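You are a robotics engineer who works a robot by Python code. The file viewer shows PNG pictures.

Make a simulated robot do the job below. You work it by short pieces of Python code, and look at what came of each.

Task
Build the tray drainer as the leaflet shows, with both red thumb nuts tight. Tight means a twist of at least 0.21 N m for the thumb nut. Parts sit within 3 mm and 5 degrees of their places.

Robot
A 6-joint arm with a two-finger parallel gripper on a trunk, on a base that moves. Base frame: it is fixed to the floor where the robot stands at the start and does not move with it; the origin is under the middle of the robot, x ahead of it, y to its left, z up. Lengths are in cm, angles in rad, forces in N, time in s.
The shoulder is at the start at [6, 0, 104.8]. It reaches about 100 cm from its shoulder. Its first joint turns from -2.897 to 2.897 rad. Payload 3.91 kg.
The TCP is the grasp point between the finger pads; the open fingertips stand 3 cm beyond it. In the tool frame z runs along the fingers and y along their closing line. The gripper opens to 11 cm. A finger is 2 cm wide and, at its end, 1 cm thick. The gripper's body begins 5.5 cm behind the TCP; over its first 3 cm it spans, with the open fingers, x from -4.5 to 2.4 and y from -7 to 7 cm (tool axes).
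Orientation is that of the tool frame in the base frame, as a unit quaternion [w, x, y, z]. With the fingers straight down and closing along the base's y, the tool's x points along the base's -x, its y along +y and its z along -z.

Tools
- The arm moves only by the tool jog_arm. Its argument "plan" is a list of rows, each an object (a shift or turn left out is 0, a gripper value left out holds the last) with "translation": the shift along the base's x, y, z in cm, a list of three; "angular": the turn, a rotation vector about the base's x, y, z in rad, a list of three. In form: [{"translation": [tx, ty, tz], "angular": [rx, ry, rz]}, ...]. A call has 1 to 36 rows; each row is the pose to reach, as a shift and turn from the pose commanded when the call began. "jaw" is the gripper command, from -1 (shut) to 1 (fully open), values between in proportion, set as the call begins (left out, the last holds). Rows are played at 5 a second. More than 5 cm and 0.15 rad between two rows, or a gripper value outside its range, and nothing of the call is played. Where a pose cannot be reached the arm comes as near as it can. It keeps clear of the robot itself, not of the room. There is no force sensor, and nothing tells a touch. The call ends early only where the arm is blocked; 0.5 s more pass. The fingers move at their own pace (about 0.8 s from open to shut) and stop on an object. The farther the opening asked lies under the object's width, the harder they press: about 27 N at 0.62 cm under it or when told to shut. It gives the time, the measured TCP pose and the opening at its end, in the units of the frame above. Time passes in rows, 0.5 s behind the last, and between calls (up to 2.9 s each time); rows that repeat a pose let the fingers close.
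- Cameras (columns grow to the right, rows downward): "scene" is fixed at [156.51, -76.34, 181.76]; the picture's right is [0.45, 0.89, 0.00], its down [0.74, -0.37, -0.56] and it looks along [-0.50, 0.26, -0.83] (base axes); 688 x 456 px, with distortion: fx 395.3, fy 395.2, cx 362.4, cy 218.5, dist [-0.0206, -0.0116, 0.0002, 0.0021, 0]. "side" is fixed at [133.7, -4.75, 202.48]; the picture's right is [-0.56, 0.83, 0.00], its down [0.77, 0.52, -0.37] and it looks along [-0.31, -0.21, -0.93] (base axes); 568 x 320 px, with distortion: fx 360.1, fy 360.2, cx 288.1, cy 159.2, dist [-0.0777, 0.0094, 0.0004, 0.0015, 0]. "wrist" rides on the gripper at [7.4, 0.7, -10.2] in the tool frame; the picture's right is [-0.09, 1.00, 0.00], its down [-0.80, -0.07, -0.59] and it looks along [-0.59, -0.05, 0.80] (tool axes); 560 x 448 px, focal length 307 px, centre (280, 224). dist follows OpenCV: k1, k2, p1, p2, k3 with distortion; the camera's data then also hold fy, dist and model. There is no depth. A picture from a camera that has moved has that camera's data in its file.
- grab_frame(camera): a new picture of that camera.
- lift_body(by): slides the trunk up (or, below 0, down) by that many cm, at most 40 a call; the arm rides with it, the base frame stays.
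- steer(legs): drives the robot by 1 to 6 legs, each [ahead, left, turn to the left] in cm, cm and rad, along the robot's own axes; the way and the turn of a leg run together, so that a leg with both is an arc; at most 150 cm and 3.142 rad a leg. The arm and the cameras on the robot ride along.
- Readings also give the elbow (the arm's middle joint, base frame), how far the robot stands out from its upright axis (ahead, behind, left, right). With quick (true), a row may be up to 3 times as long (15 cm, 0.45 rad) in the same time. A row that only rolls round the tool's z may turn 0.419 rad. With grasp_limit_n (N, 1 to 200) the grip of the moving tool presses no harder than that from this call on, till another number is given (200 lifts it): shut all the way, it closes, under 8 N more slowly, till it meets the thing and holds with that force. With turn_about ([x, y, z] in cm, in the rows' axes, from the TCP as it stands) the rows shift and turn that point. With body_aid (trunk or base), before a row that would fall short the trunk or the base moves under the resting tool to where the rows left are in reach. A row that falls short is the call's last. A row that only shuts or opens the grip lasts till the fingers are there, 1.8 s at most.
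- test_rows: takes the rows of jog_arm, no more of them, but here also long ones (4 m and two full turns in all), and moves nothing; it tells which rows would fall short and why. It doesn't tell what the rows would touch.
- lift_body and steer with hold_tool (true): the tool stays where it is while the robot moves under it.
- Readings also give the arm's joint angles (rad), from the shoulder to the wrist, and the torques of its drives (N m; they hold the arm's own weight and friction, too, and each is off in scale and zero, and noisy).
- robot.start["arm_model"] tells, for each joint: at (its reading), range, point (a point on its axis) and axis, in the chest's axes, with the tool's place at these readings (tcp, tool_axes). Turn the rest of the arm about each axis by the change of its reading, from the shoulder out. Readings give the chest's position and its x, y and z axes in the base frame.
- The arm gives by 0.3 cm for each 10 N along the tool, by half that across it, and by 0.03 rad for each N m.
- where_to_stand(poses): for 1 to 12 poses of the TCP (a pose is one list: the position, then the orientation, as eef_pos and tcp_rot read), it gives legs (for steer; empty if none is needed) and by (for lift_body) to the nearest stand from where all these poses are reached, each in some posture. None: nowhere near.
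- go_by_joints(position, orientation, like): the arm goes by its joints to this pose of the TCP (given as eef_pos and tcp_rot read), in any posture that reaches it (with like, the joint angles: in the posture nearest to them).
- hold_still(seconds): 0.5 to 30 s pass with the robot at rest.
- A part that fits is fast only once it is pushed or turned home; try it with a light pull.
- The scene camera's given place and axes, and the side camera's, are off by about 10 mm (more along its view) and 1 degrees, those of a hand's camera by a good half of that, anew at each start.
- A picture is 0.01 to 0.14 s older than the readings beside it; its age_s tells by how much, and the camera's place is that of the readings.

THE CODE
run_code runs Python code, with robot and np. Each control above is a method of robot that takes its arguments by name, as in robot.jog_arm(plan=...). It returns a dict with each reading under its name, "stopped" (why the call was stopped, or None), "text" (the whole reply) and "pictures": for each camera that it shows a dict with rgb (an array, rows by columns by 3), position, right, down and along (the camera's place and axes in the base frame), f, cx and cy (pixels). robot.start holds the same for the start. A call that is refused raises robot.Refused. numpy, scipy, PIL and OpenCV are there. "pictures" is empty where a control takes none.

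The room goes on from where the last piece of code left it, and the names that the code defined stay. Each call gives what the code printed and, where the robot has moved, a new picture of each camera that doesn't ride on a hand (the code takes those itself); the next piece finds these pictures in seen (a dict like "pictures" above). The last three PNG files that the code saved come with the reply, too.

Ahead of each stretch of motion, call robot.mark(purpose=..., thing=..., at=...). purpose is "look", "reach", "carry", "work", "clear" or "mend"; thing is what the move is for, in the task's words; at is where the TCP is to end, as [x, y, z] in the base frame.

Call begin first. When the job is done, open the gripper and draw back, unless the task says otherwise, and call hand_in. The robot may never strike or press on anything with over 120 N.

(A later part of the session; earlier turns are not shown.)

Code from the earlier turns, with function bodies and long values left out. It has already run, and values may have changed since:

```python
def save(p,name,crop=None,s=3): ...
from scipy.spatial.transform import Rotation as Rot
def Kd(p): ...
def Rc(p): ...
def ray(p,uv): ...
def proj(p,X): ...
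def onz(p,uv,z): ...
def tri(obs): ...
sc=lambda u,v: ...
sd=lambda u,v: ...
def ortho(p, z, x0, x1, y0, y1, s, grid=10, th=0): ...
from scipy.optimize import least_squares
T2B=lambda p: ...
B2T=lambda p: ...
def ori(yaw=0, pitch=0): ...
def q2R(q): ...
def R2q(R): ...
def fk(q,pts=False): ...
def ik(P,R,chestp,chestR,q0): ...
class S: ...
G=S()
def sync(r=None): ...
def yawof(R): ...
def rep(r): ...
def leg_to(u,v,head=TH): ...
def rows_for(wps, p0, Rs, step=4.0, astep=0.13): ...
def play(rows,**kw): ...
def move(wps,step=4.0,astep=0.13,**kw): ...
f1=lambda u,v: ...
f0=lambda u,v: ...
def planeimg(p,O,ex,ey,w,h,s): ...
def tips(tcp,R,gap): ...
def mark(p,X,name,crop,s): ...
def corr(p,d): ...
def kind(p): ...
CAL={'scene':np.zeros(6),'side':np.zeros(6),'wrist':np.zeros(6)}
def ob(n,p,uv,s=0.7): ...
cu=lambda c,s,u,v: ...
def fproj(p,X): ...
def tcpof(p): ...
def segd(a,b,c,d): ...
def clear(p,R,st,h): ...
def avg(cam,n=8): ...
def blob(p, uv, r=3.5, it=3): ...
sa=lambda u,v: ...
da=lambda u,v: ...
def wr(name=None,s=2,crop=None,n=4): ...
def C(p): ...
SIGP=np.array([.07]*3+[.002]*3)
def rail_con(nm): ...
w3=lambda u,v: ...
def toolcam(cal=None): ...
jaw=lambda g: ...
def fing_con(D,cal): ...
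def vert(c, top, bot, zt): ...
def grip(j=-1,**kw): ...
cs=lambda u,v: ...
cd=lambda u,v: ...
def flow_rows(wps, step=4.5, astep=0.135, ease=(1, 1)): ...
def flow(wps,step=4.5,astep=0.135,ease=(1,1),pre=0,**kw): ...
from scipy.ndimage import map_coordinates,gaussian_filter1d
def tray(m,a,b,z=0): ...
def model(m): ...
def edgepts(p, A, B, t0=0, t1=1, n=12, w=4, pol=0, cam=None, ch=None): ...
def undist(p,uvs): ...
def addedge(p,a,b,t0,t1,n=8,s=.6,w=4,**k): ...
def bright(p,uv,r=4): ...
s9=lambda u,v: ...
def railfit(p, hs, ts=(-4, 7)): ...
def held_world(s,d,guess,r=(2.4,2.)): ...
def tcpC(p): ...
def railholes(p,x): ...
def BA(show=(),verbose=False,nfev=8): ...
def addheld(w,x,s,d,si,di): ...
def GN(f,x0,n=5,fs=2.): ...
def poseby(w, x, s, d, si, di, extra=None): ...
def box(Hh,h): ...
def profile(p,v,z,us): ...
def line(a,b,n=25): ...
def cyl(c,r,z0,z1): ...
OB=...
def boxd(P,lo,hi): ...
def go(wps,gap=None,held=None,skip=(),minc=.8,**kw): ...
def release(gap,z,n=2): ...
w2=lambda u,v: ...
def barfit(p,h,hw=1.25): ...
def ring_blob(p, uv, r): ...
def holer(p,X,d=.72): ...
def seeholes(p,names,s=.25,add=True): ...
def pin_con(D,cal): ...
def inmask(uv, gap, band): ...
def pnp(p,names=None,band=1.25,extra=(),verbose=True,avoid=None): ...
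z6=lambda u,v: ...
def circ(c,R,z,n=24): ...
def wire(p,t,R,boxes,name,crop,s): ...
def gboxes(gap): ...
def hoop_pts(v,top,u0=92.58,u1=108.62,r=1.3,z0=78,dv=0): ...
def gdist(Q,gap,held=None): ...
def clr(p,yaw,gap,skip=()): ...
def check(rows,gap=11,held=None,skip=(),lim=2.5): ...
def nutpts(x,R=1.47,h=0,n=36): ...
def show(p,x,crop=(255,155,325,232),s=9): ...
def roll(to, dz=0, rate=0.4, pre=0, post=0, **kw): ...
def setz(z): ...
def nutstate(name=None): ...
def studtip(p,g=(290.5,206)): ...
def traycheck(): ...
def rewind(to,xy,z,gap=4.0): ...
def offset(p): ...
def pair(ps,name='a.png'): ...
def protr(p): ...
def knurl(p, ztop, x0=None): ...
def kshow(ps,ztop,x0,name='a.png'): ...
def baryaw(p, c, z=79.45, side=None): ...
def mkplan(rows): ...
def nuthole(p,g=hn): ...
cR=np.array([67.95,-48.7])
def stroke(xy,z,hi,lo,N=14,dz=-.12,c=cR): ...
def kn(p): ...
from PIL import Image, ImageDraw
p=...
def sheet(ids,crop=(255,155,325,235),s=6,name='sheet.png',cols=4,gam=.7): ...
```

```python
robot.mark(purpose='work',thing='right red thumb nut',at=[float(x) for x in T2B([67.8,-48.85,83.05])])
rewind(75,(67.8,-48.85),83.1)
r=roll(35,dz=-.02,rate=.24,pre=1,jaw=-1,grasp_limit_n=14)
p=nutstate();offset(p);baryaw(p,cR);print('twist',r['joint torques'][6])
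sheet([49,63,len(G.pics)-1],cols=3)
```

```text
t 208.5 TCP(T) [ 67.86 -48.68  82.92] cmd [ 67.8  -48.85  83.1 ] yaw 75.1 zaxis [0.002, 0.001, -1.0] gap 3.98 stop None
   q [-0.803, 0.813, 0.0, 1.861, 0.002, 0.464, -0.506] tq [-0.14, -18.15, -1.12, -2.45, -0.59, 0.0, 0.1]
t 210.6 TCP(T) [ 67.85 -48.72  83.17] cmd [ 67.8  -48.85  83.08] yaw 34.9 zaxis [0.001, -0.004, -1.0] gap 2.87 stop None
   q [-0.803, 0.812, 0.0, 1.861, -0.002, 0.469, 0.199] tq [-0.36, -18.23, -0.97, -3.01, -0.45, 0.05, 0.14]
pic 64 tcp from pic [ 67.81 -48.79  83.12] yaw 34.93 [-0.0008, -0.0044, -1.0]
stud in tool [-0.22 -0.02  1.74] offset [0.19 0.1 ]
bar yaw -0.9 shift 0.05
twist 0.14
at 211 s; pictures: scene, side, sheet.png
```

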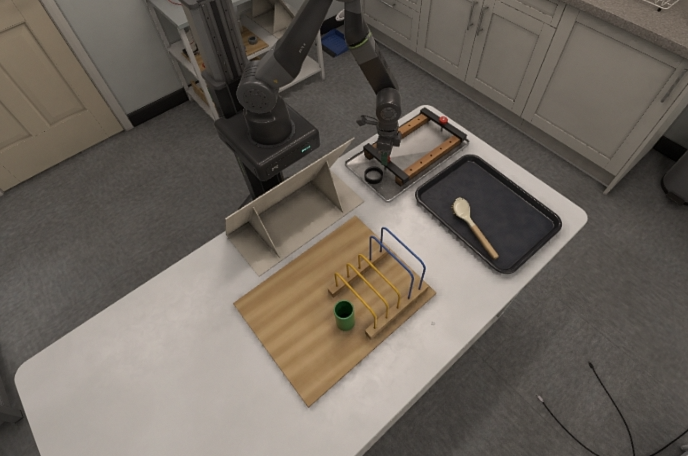

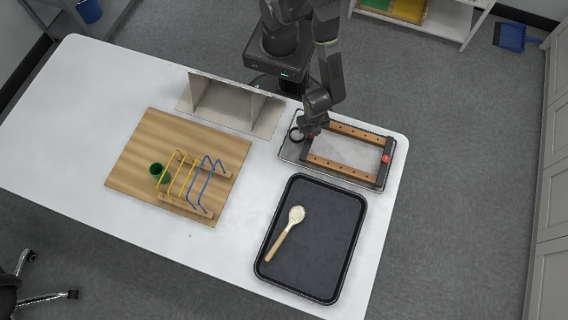

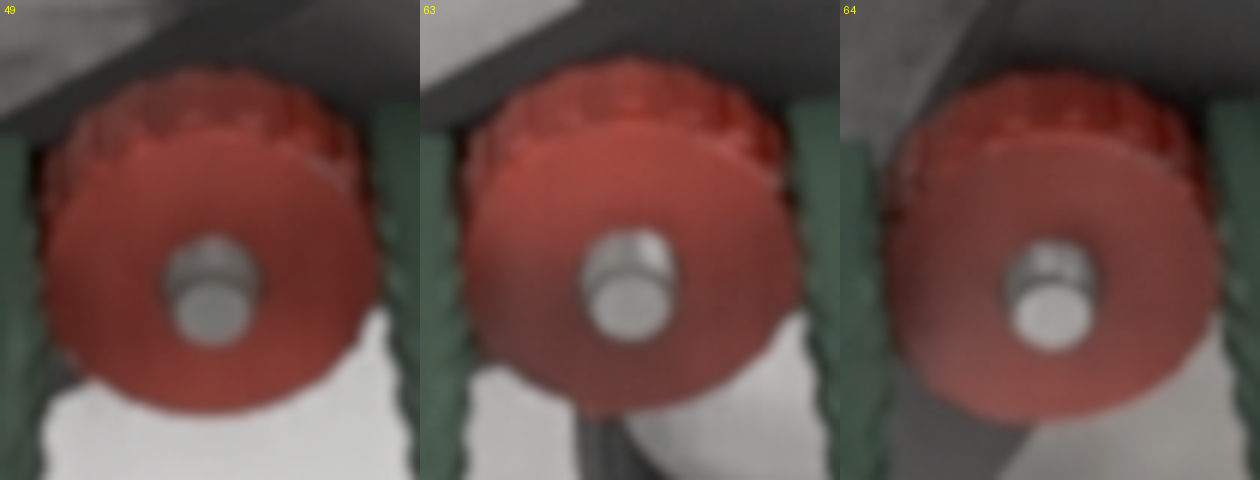

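```python
ids=[64]
for to in (-10,-55,-100):
    r=roll(to,dz=-.01,rate=.27)
    tq=r['joint torques'][6];print('twist',tq)
    p=nutstate();baryaw(p,cR);ids.append(len(G.pics)-1)
    if tq>.22: break
sheet(ids)
```

```text
t 212.0 TCP(T) [ 67.89 -48.71  83.14] cmd [ 67.8  -48.85  83.07] yaw -9.9 zaxis [-0.003, -0.003, -1.0] gap 2.92 stop None
   q [-0.801, 0.813, 0.0, 1.857, 0.0, 0.475, 0.979] tq [2.41, -18.44, -1.1, -2.86, -0.79, 0.26, 0.08]
twist 0.08
pic 65 tcp from pic [ 67.9  -48.68  83.04] yaw -9.79 [-0.0031, -0.0024, -1.0]
bar yaw -0.1 shift 0.03
t 213.0 TCP(T) [ 67.96 -48.83  83.13] cmd [ 67.8  -48.85  83.06] yaw -54.8 zaxis [-0.002, -0.006, -1.0] gap 2.91 stop None
   q [-0.799, 0.815, 0.0, 1.855, -0.003, 0.476, 1.766] tq [-0.47, -17.76, -0.69, -3.77, -0.18, -0.52, 0.13]
twist 0.13
pic 66 tcp from pic [ 67.81 -48.73  83.07] yaw -54.77 [-0.003, -0.0051, -1.0]
bar yaw -0.4 shift 0.02
t 214.0 TCP(T) [ 67.83 -48.67  83.07] cmd [ 67.8  -48.85  83.05] yaw -99.6 zaxis [-0.003, -0.002, -1.0] gap 2.94 stop None
   q [-0.801, 0.815, 0.0, 1.857, 0.002, 0.473, 2.546] tq [0.87, -18.46, -1.19, -4.0, -0.35, -0.3, 0.14]
twist 0.14
pic 67 tcp from pic [ 67.85 -48.62  82.92] yaw -99.78 [-0.0023, -0.0012, -1.0]
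bar yaw -0.6 shift 0.08
at 214 s; pictures: scene, side, sheet.png
```

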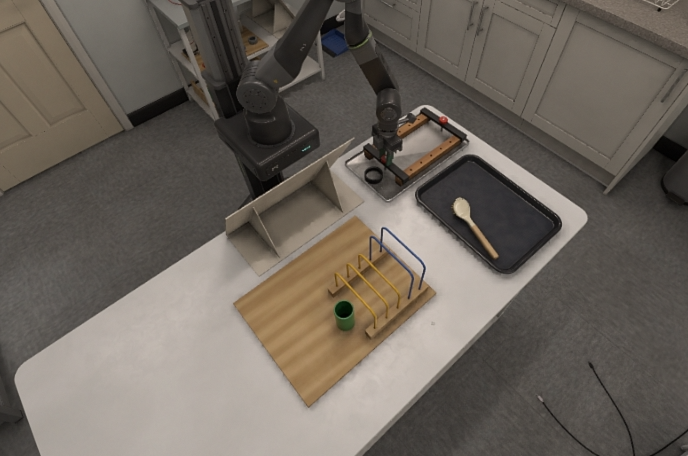

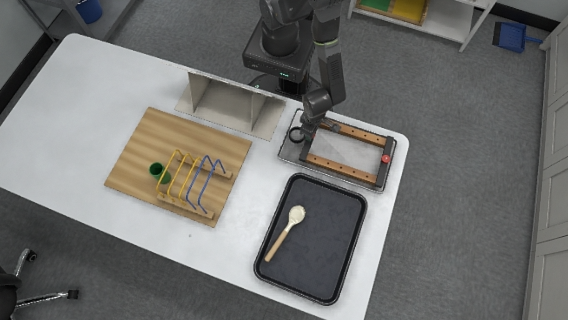

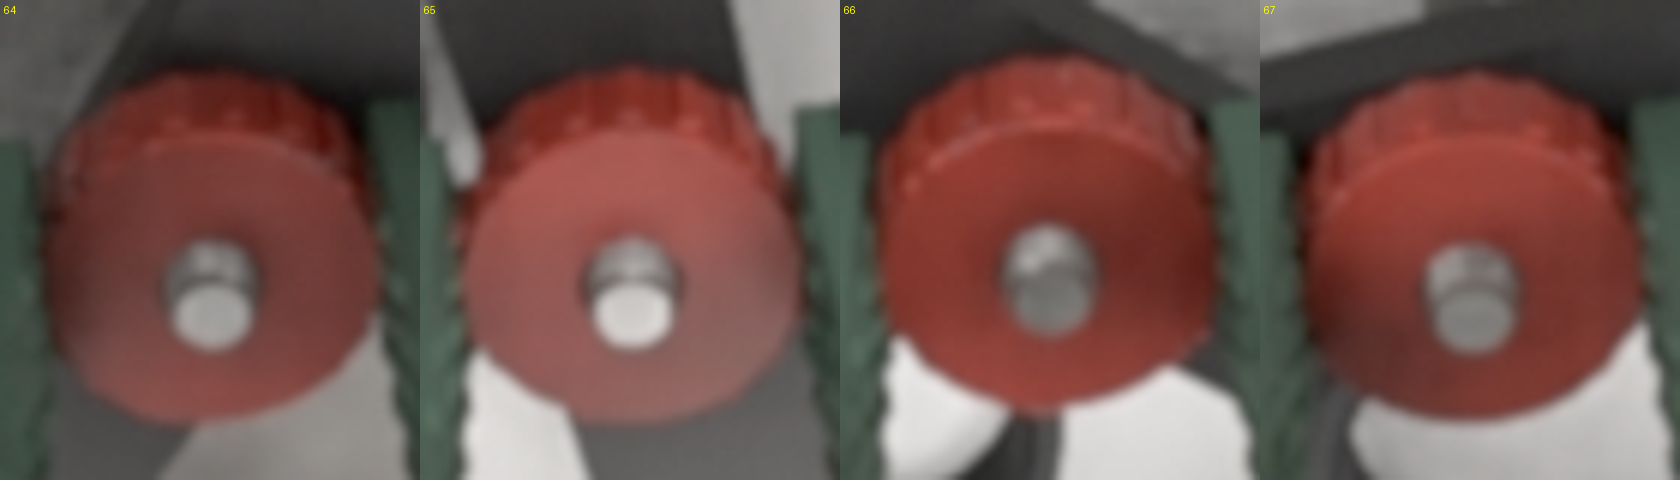

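```python
ids=[67]
r=roll(-109,rate=.08,pre=1,jaw=-1,grasp_limit_n=22);print('twist',r['joint torques'][6])
p=nutstate();baryaw(p,cR);offset(p);ids.append(len(G.pics)-1)
r=roll(-118,rate=.08);print('twist',r['joint torques'][6])
p=nutstate();baryaw(p,cR);offset(p);ids.append(len(G.pics)-1)
sheet(ids)
```

```text
t 215.0 TCP(T) [ 67.82 -48.71  83.08] cmd [ 67.8  -48.85  83.05] yaw -108.7 zaxis [-0.005, -0.003, -1.0] gap 2.94 stop None
   q [-0.798, 0.815, 0.0, 1.855, 0.007, 0.475, 2.698] tq [1.19, -19.08, -0.9, -4.35, -0.88, -0.64, 0.27]
twist 0.27
pic 68 tcp from pic [ 67.97 -48.7   82.93] yaw -108.78 [-0.0058, -0.0008, -1.0]
bar yaw -0.7 shift 0.06
stud in tool [ 0.09 -0.03  1.61] offset [-0.   0.1]
t 215.8 TCP(T) [ 67.84 -48.68  83.1 ] cmd [ 67.8  -48.85  83.05] yaw -117.9 zaxis [-0.004, 0.005, -1.0] gap 2.86 stop None
   q [-0.796, 0.815, 0.0, 1.855, 0.017, 0.471, 2.843] tq [1.79, -19.38, -1.16, -3.38, -0.84, -0.38, 0.19]
twist 0.19
pic 69 tcp from pic [ 67.98 -48.64  83.11] yaw -117.83 [-0.0046, 0.0064, -1.0]
bar yaw -0.7 shift 0.01
stud in tool [-0.1  -0.01  1.7 ] offset [-0.07 -0.07]
at 216 s; pictures: scene, side, sheet.png
```

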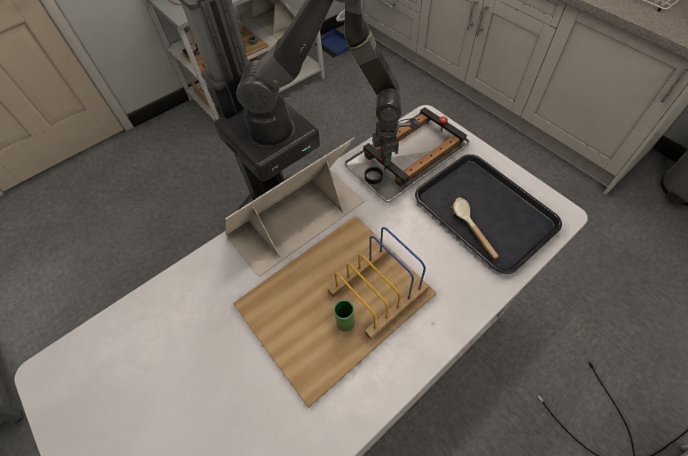

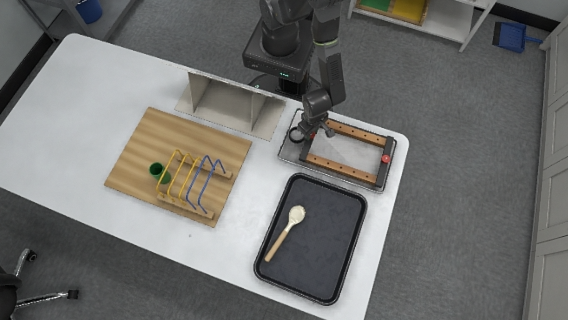

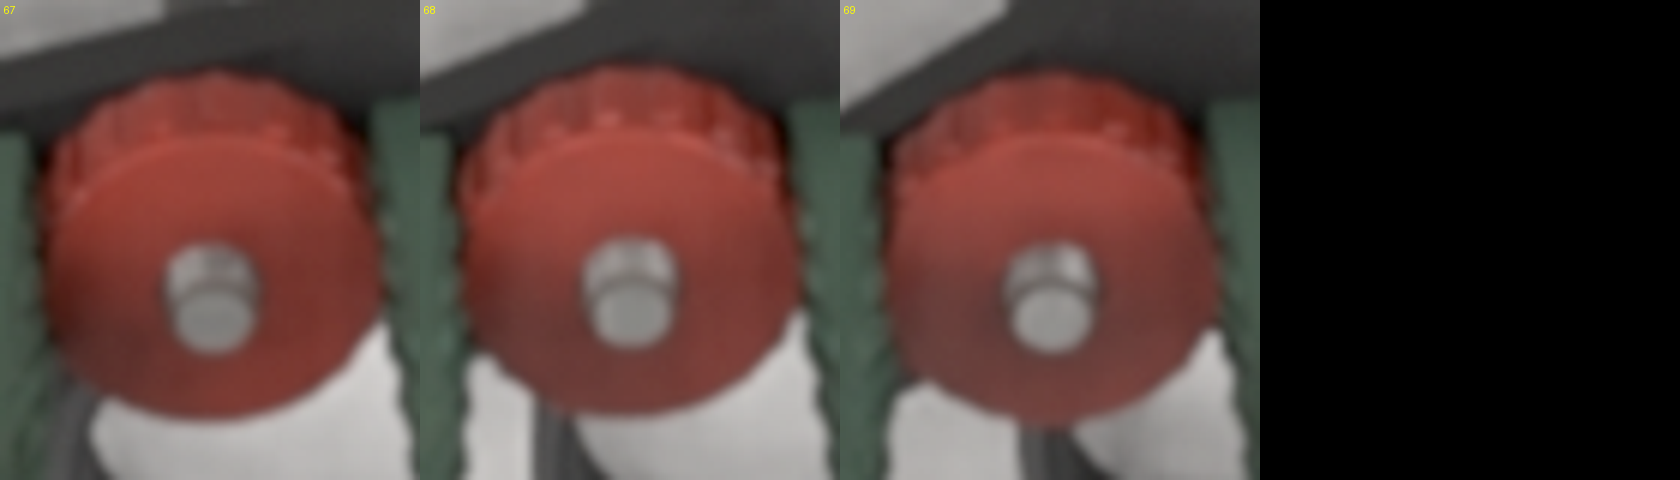

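```python
r=robot.grab_frame(camera='wrist');print(r.keys());print(r['text'][:600])
r=robot.hold_still(seconds=.5);print(r['joint torques'],r['finger_gap'])
```

```text
dict_keys(['stopped', 'text', 'taken', 'pictures'])
taken
[1.33, -18.6, -0.98, -2.99, -0.91, 0.01, 0.17] 2.86
at 216 s; pictures: scene, side
```

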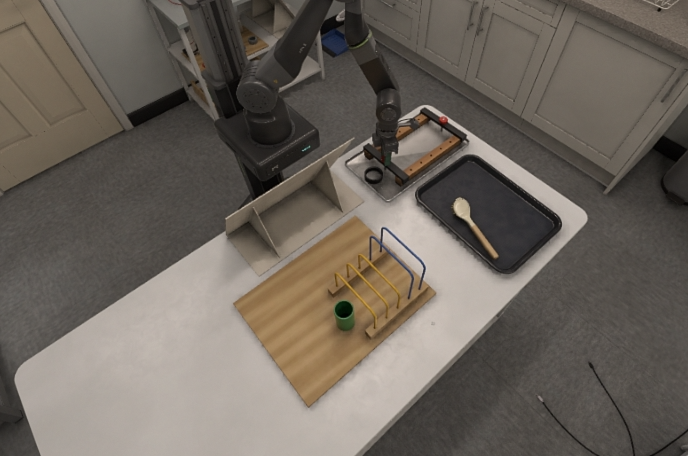

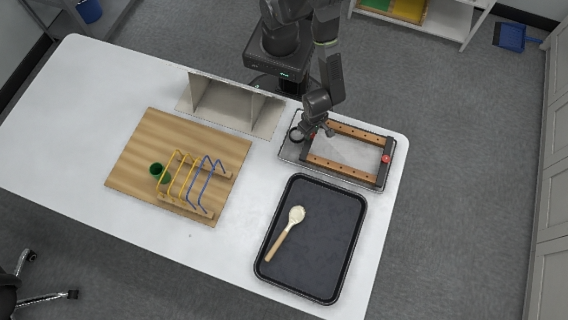

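```python
robot.mark(purpose='work',thing='right red thumb nut',at=[float(x) for x in T2B([67.82,-48.85,82.9])])
rewind(-64,(67.82,-48.85),82.9,gap=3.8)
ids=[]
r=roll(-76,rate=.075,pre=1,jaw=-1,grasp_limit_n=27);print('twist',r['joint torques'][6])
p=nutstate();baryaw(p,cR);offset(p);ids.append(len(G.pics)-1)
for to in (-82,-88,-94):
    if r['joint torques'][6]>.37: break
    r=roll(to,rate=.06);print('twist',r['joint torques'][6])
    p=nutstate();baryaw(p,cR);ids.append(len(G.pics)-1)
sheet(ids)
```

```text
t 217.6 TCP(T) [ 67.97 -48.71  82.76] cmd [ 67.82 -48.85  82.9 ] yaw -63.9 zaxis [-0.001, -0.004, -1.0] gap 3.84 stop None
   q [-0.801, 0.82, 0.0, 1.857, -0.002, 0.469, 1.925] tq [0.47, -18.79, -1.22, -2.21, -0.55, -0.03, 0.09]
t 219.2 TCP(T) [ 67.96 -48.72  82.79] cmd [ 67.82 -48.85  82.9 ] yaw -75.0 zaxis [-0.004, -0.004, -1.0] gap 2.84 stop None
   q [-0.799, 0.82, 0.0, 1.854, 0.003, 0.471, 2.11] tq [1.9, -18.9, -0.9, -4.15, -0.49, -0.55, 0.48]
twist 0.48
pic 70 tcp from pic [ 67.95 -48.57  82.93] yaw -74.93 [-0.0042, -0.002, -1.0]
bar yaw -0.9 shift 0.02
stud in tool [ 0.2  -0.06  1.46] offset [-0.12  0.18]
at 219 s; pictures: scene, side, sheet.png
```

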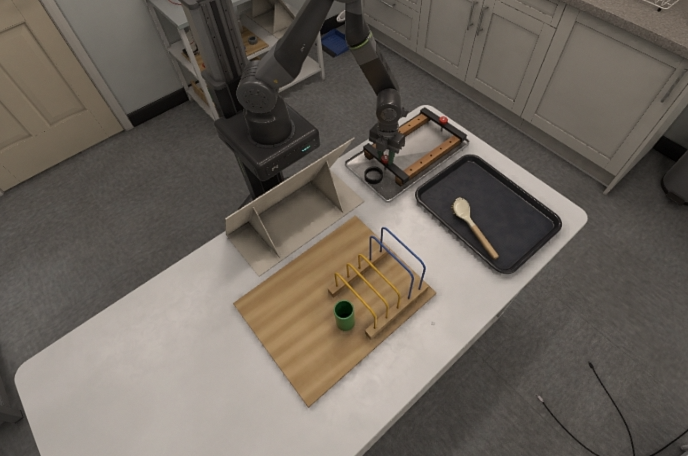

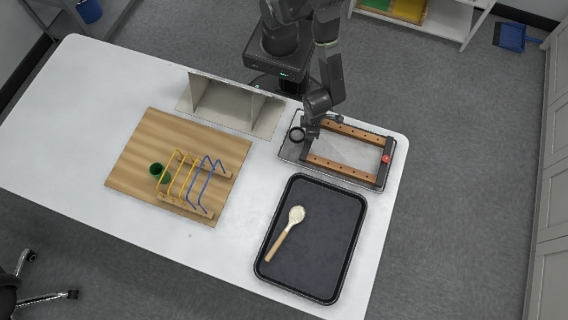

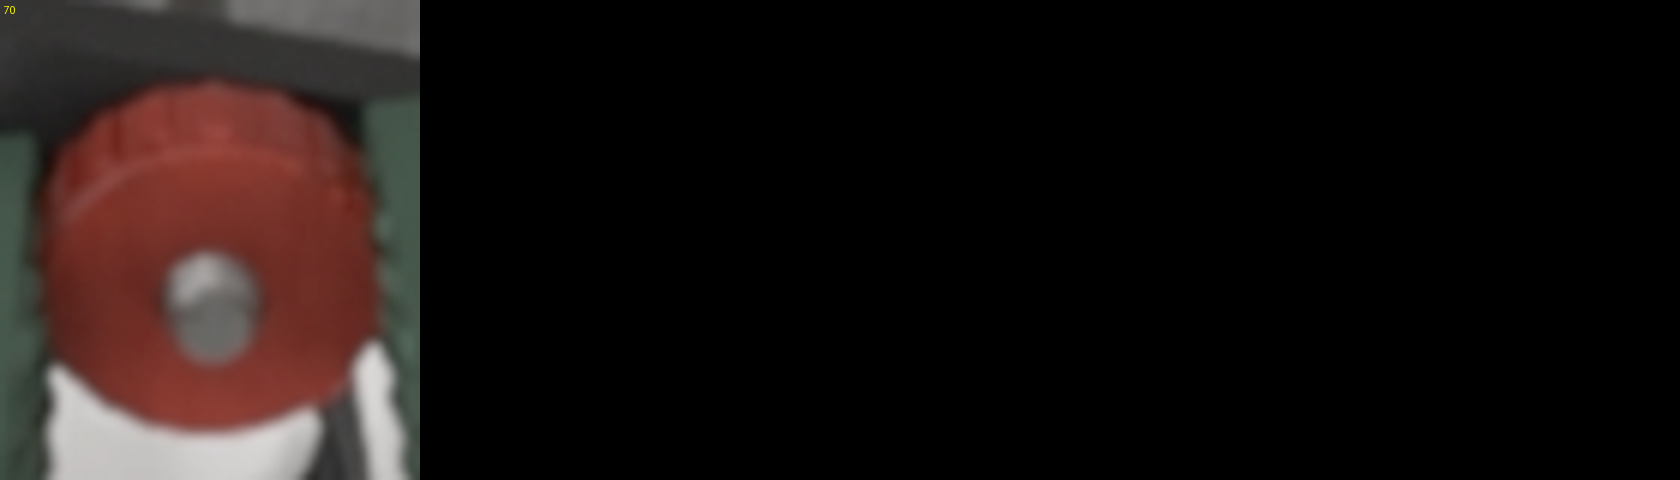

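```python
robot.mark(purpose='clear',thing='right red thumb nut',at=[float(x) for x in T2B([68.5,-49.3,89])])
release(4.0,83.2,n=2)
robot.mark(purpose='reach',thing='first yellow hoop',at=[float(x) for x in T2B([99.0,-82.15,94.5])])
r=go([(67.9,-48.85,87,-76),(75,-53,94,-55),(90,-68,99,-15),(98,-80.5,98.5,0),(99.0,-82.15,94.5,0)],gap=4.0,skip=('studR','barR','ring'),minc=.7)
p=wr('w.png',2)
```

```text
t 220.0 TCP(T) [ 67.97 -48.84  83.16] cmd [ 67.82 -48.85  83.2 ] yaw -76.1 zaxis [-0.009, -0.006, -1.0] gap 4.03 stop None
   q [-0.799, 0.812, 0.0, 1.854, 0.003, 0.482, 2.129] tq [0.25, -17.89, -1.1, -2.53, -0.53, 0.02, 0.12]
rows 15 near: {('B2', 'f1'): (0.8, 14), ('B2', 'f1u'): (2.0, 14)}
t 224.0 TCP(T) [ 99.31 -82.1   94.6 ] cmd [ 99.   -82.15  94.5 ] yaw -0.2 zaxis [0.0, 0.002, -1.0] gap 4.03 stop None
   q [0.049, 0.96, 0.0, 1.004, 0.002, 1.178, -0.04] tq [0.39, -26.08, -1.09, -7.24, -0.98, -0.11, 0.09]
pic 71 tcp from pic [ 99.2  -82.11  94.54] yaw -0.00 [-0.0018, 0.0002, -1.0]
at 224 s; pictures: scene, side, w.png
```

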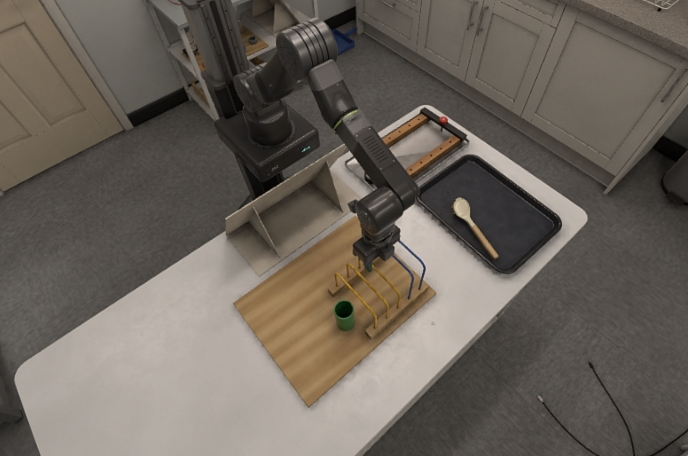

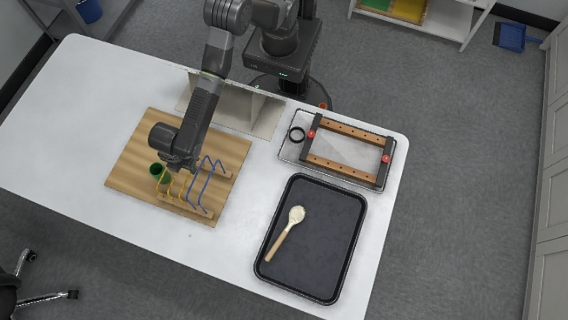

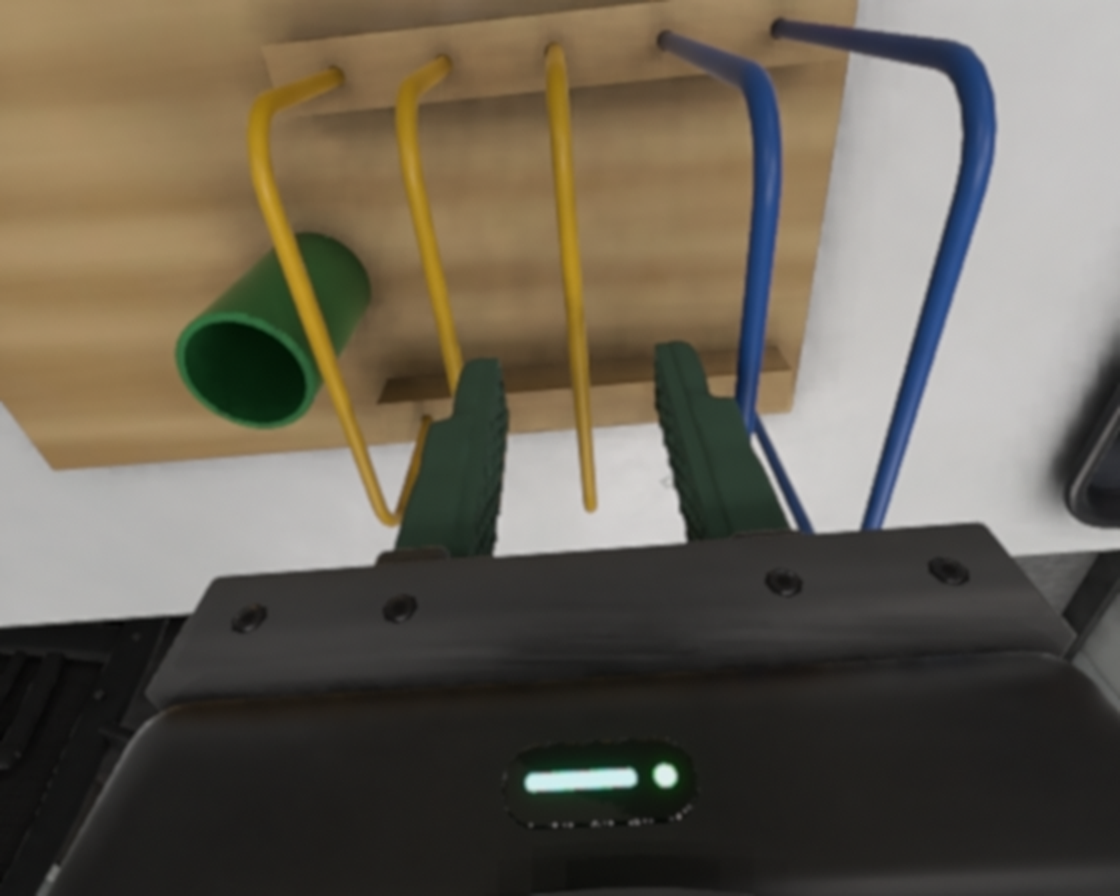

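```python
print(CAL, SIGP)
save(p,'a.png',(110,0,420,70),6)
```

```text
{'scene': array([-0.32,  1.21, -0.97, -0.01, -0.01,  0.  ]), 'side': array([ 0.94,  0.13,  0.38,  0.01,  0.01, -0.  ]), 'wrist': array([-0.6 , -0.27, -1.58, -0.01,  0.  ,  0.01])} [0.07 0.07 0.07 0.   0.   0.  ]
at 224 s; pictures: a.png
```

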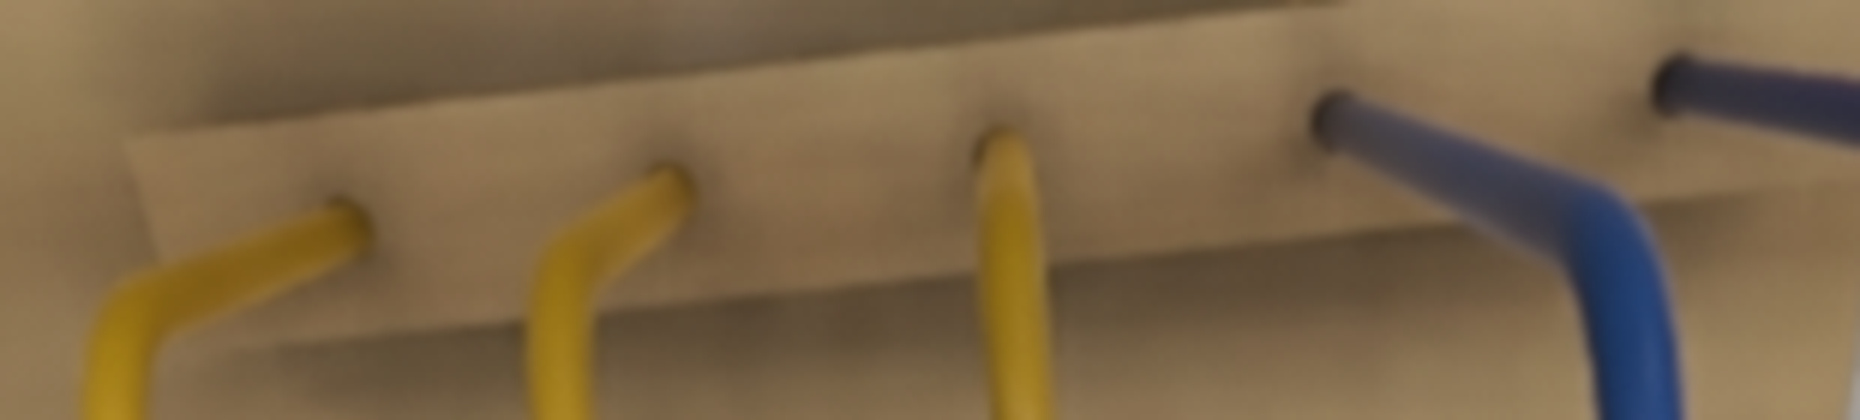

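```python
def cidx(p,col):
    a=p['rgb'].astype('f4')+4;s=a.sum(-1)
    if col=='Y': return ((a[...,0]+a[...,1])/2-a[...,2])/100
    return (a[...,2]-a[...,0])/100
def hcurve(L,rb=1.3,span=16.0,ds=.5):
    h=span/2;a=np.linspace(0,np.pi/2,6)[1:-1]
    zs=np.linspace(-L,-rb,max(2,int((L-rb)/ds)));xs=np.linspace(-h+rb,h-rb,28)
    return np.r_[np.c_[0*zs-h,0*zs,zs],np.c_[-h+rb-rb*np.cos(a),0*a,-rb+rb*np.sin(a)],np.c_[xs,0*xs,0*xs],np.c_[h-rb+rb*np.sin(a),0*a,-rb+rb*np.cos(a)],np.c_[0*zs+h,0*zs,zs[::-1]]]
def hR(x): return Rot.from_euler('ZYX',np.radians(x[3:6])).as_matrix()   # yaw, pitch, lean
def hpose(x,P): return P@hR(x).T+x[:3]
def wiremeas(cam,g,X,rad=.3,ok=None,minc=.15):
    # X: centreline points (camera's world); returns index, centre px, normal, width(cm)
    U=fproj(cam,X);T=np.gradient(U,axis=0);out=[]
    Z=(X-cam['position'])@cam['along']
    for i in range(1,len(X)-1):
        tn=np.linalg.norm(T[i])
        if tn<.8 or (ok is not None and not ok(i,U[i])): continue
        n=np.array([-T[i,1],T[i,0]])/tn;w=rad*cam['f']/Z[i];s=np.arange(-w*1.3-5,w*1.3+5.01,.25)
        pts=U[i]+s[:,None]*n
        if pts.min()<0 or pts[:,0].max()>g.shape[1]-1 or pts[:,1].max()>g.shape[0]-1: continue
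        v=np.mean([map_coordinates(g,(pts+k*T[i]/tn)[:,::-1].T,order=1,mode='nearest') for k in(-1,0,1)],0)
        k=int(np.argmax(v));l=v[:5].mean();r=v[-5:].mean()
        if v[k]-max(l,r)<minc: continue
        a=k
        while a>0 and v[a]>(v[k]+l)/2: a-=1
        b=k
        while b<len(v)-1 and v[b]>(v[k]+r)/2: b+=1
        if a<3 or b>len(v)-4: continue
        ea=np.interp((v[k]+l)/2,[v[a],v[a+1]],[s[a],s[a+1]]);eb=np.interp((v[k]+r)/2,[v[b],v[b-1]],[s[b],s[b-1]])
        out.append((i,U[i]+n*(ea+eb)/2,n,(eb-ea)*Z[i]/cam['f']))
    return out
def free(p,uv):
    if kind(p)!='wrist': return True
    u,v=uv
    if v>289.3-(u-107)*.0736-9: return False
    tc=toolcam()
    for z in np.linspace(-5.5,3.4,12):
        X=onz(tc,uv,z)
        if abs(X[0])<1.4 and p['gap']/2-.6<abs(X[1])<p['gap']/2+2.0: return False
    return True
def fithoop(ps,col,x0,L,sig=(1,1,1,3,1,3),rb=1.3,oks=None,verbose=True):
    x=np.array(x0,float);P=hcurve(L,rb)
    for it in range(3):
        obs=[]
        for p in ps:
            cam=C(p);m=wiremeas(cam,cidx(p,col),T2B(hpose(x,P)),ok=lambda i,uv:free(p,uv),minc=.15 if kind(p)=='wrist' else .06)
            obs.append((cam,m))
        def f(y):
            X=T2B(hpose(y,P));r=[(y-x0)/np.array(sig)]
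            for cam,m in obs:
                if m: r.append(np.array([(fproj(cam,X[i])-c)@n for i,c,n,w in m])/.4)
            return np.concatenate(r)
        s=least_squares(f,x,loss='soft_l1');x=s.x
    if verbose: print(col,'centre',x[:3],'yaw,pitch,lean',x[3:],'n',[len(m) for c,m in obs],'rms %.2f'%(np.sqrt(np.median(s.fun[6:]**2))*.4),'w',[round(float(np.median([k[3] for k in m])),2) for c,m in obs if m])
    return x,obs
HP={}
for k,v,top in(('B1',-73.62,92),('B2',-77.85,92),('Y1',-82.07,87),('Y2',-86.27,87),('Y3',-90.5,87)):
    HP[k],o=fithoop([p],k[0],np.array([100.6,v-.06,top,-.4,0,0]),top-78.6,sig=(.3,.3,.5,1,.3,2))
X=np.concatenate([T2B(hpose(HP[k],hcurve(HP[k][2]-78.4))) for k in HP])
mark(C(p),X,'a.png',(80,0,520,290),4);
```

```text
B centre [ 99.79 -76.98  97.94] yaw,pitch,lean [-0.01  0.06 -1.21] n [29] rms 0.11 w [0.33]
B centre [100.05 -78.78  95.86] yaw,pitch,lean [ 1.17  0.34 -1.  ] n [33] rms 0.16 w [0.51]
Y centre [100.78 -82.11  87.01] yaw,pitch,lean [-0.23 -0.   -0.23] n [55] rms 0.07 w [0.52]
Y centre [100.55 -86.41  87.48] yaw,pitch,lean [-1.26  0.36 -0.17] n [29] rms 0.21 w [0.54]
Y centre [ 99.92 -87.74  93.63] yaw,pitch,lean [-0.62  0.48  1.75] n [28] rms 0.19 w [0.38]
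at 224 s; pictures: a.png
```

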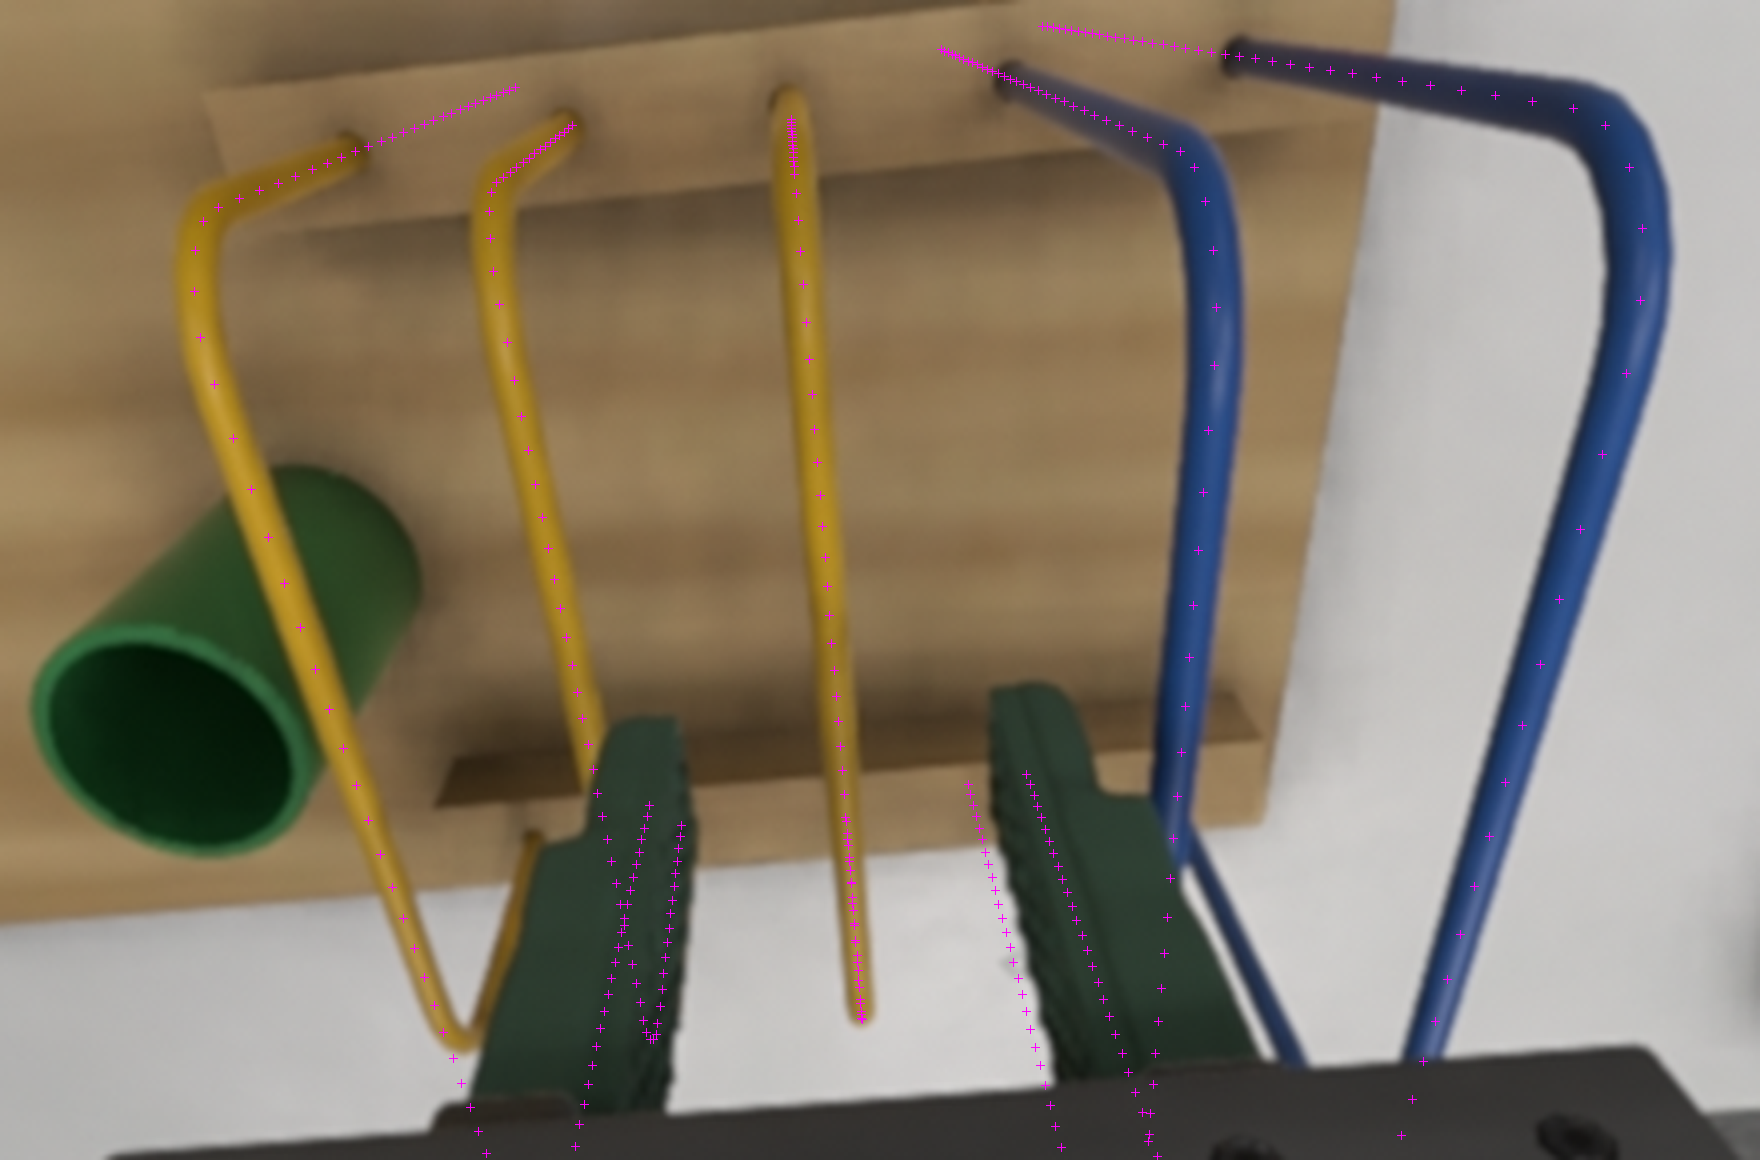

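```python
RH={k:B2T(onz(C(p),uv,78.4)) for k,uv in dict(Y3=(166.75,37.6),Y2=(220.75,31.6),Y1=(276.25,25.9),B2=(333.25,19.9),B1=(389.75,13.75)).items()}
print(RH)
def rob(r): return np.sign(r)*np.sqrt(2*(np.sqrt(1+r*r)-1))
def fithoop(ps,col,x0,L,sig=(1,1,1,3,1,3,.01),base=None,verbose=True,okf=None):
    x0=np.array(x0,float);x=x0.copy();n0=len(hcurve(L,2.0))
    def curve(y):
        P=hcurve(L,2.0).copy();h=8;rb=y[6]
        # same sampling, other bend radius
        k=(n0-36)//2;a=np.linspace(0,np.pi/2,6)[1:-1];zs=np.linspace(-L,-rb,k);xs=np.linspace(-h+rb,h-rb,28)
        P=np.r_[np.c_[0*zs-h,0*zs,zs],np.c_[-h+rb-rb*np.cos(a),0*a,-rb+rb*np.sin(a)],np.c_[xs,0*xs,0*xs],np.c_[h-rb+rb*np.sin(a),0*a,-rb+rb*np.cos(a)],np.c_[0*zs+h,0*zs,zs[::-1]]]
        return hpose(y,P)
    for it in range(4):
        obs=[]
        for p in ps:
            cam=C(p);m=wiremeas(cam,cidx(p,col),T2B(curve(x)),ok=lambda i,uv:free(p,uv) and (okf is None or okf(p,i,uv)),minc=.15 if kind(p)=='wrist' else .06)
            obs.append((cam,m))
        def f(y):
            X=T2B(curve(y));r=[(y-x0)/np.array(sig)]
            if base is not None: r.append((hpose(y,np.array([[-8,0,base[2]-y[2]]]))[0,:2]-base[:2])/.03)
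            for cam,m in obs:
                if m: r.append(rob(np.array([(fproj(cam,X[i])-c)@n for i,c,n,w in m])/.5)*.5)
            return np.concatenate(r)
        s=least_squares(f,x);x=s.x
    if verbose: print(col,'centre',x[:3],'yaw,pitch,lean,rb',x[3:],'n',[len(m) for c,m in obs],'rms %.2f'%(np.sqrt(np.mean(s.fun[9:]**2))),'w',[round(float(np.median([k[3] for k in m])),2) for c,m in obs if m])
    return x,curve(x)
XX=[]
for k,top in(('B1',92),('B2',92),('Y1',87),('Y2',87),('Y3',87)):
    HP[k],X=fithoop([p],k[0],[RH[k][0]+8,RH[k][1]-.06,top,-.4,0,0,2.],top-78.6,sig=(.3,.3,.4,.4,.1,1.5,.4),base=RH[k]);XX.append(X)
mark(C(p),T2B(np.concatenate(XX)),'a.png',(80,0,520,290),4);
```

```text
{'Y3': array([ 92.53, -90.63,  78.4 ]), 'Y2': array([ 92.52, -86.42,  78.4 ]), 'Y1': array([ 92.55, -82.17,  78.4 ]), 'B2': array([ 92.57, -77.88,  78.4 ]), 'B1': array([ 92.58, -73.7 ,  78.4 ])}
B centre [100.57 -73.51  92.37] yaw,pitch,lean,rb [-0.2  -0.02 -0.87  2.28] n [47] rms 0.11 w [0.56]
B centre [100.57 -77.79  92.28] yaw,pitch,lean,rb [-0.24  0.01 -0.47  2.29] n [34] rms 0.14 w [0.64]
Y centre [100.55 -82.11  86.99] yaw,pitch,lean,rb [-0.21 -0.   -0.48  2.  ] n [52] rms 0.18 w [0.53]
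Y centre [100.57 -86.43  87.24] yaw,pitch,lean,rb [-0.47  0.03 -0.31  2.13] n [27] rms 0.18 w [0.55]
Y centre [100.55 -90.71  87.27] yaw,pitch,lean,rb [-0.29  0.02  0.27  2.25] n [43] rms 0.14 w [0.61]
at 224 s; pictures: a.png
```

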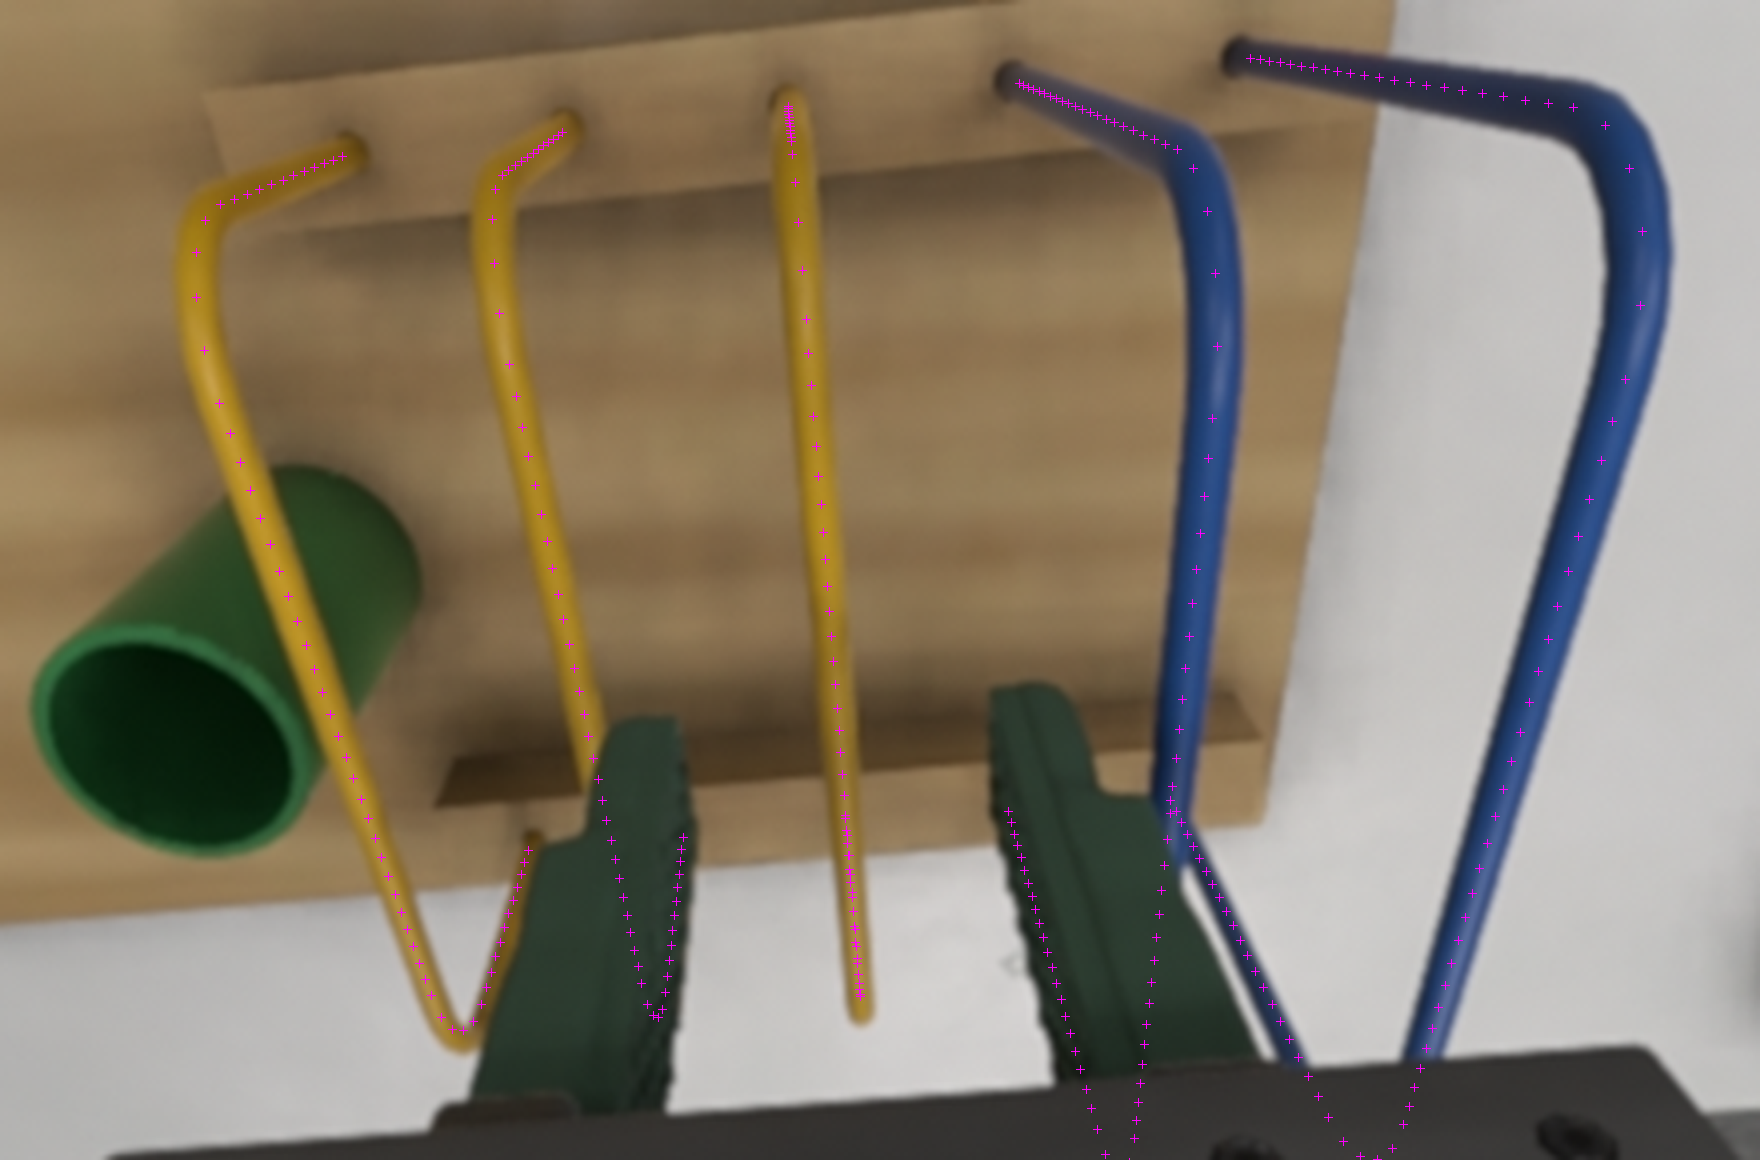

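```python
for k in HP:
    x=HP[k];top=92.3 if k[0]=='B' else 87.3
    OB[k]=hoop_pts(x[1]+.04,top,92.56,108.56,r=2.2,dv=-.08)
robot.mark(purpose='reach',thing='first yellow hoop',at=[float(x) for x in T2B([98.9,-82.15,89.0])])
r=go([(98.9,-82.15,89.0,-.2)],gap=2.4,skip=('Y1',),jaw=jaw(2.4),step=3)
pa=wr(None)
r=grip(grasp_limit_n=26)
pb=wr('w.png',2)
for q in (pa,pb):
    x,X=fithoop([q],'Y',[100.55,-82.11,87.3,-.25,0,-.4,2.2],8.7,sig=(.3,.3,.05,.4,.1,1.5,.01),base=RH['Y1'])
```

```text
rows 3 near: {('B2', 'f1'): (1.9, 0), ('B2', 'f1u'): (1.4, 2), ('Y2', 'f2'): (1.8, 2), ('B2', 'body'): (1.9, 2), ('Y2', 'f2u'): (2.0, 2)}
t 225.1 TCP(T) [ 99.2  -82.04  89.01] cmd [ 98.9  -82.15  89.  ] yaw -0.2 zaxis [-0.002, 0.002, -1.0] gap 2.42 stop None
   q [0.045, 1.031, 0.0, 1.035, 0.002, 1.075, -0.038] tq [0.18, -26.82, -1.05, -7.02, -0.89, 0.0, 0.01]
pic 72 tcp from pic [ 99.08 -81.96  89.01] yaw -0.09 [-0.0049, 0.0019, -1.0]
t 225.8 TCP(T) [ 99.14 -82.06  89.04] cmd [ 98.9  -82.15  89.  ] yaw -0.1 zaxis [-0.006, 0.001, -1.0] gap 0.49 stop None
   q [0.047, 1.031, 0.0, 1.035, 0.002, 1.077, -0.038] tq [0.5, -26.11, -1.43, -7.25, -0.93, -0.03, 0.05]
pic 73 tcp from pic [ 99.02 -81.99  89.05] yaw -0.11 [-0.0058, 0.002, -1.0]
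Y centre [100.56 -82.12  87.3 ] yaw,pitch,lean,rb [-0.48  0.   -0.56  2.2 ] n [41] rms 0.40 w [0.52]
Y centre [100.55 -82.02  87.3 ] yaw,pitch,lean,rb [-0.47 -0.01 -1.08  2.2 ] n [21] rms 0.39 w [0.53]
at 226 s; pictures: scene, side, w.png
```

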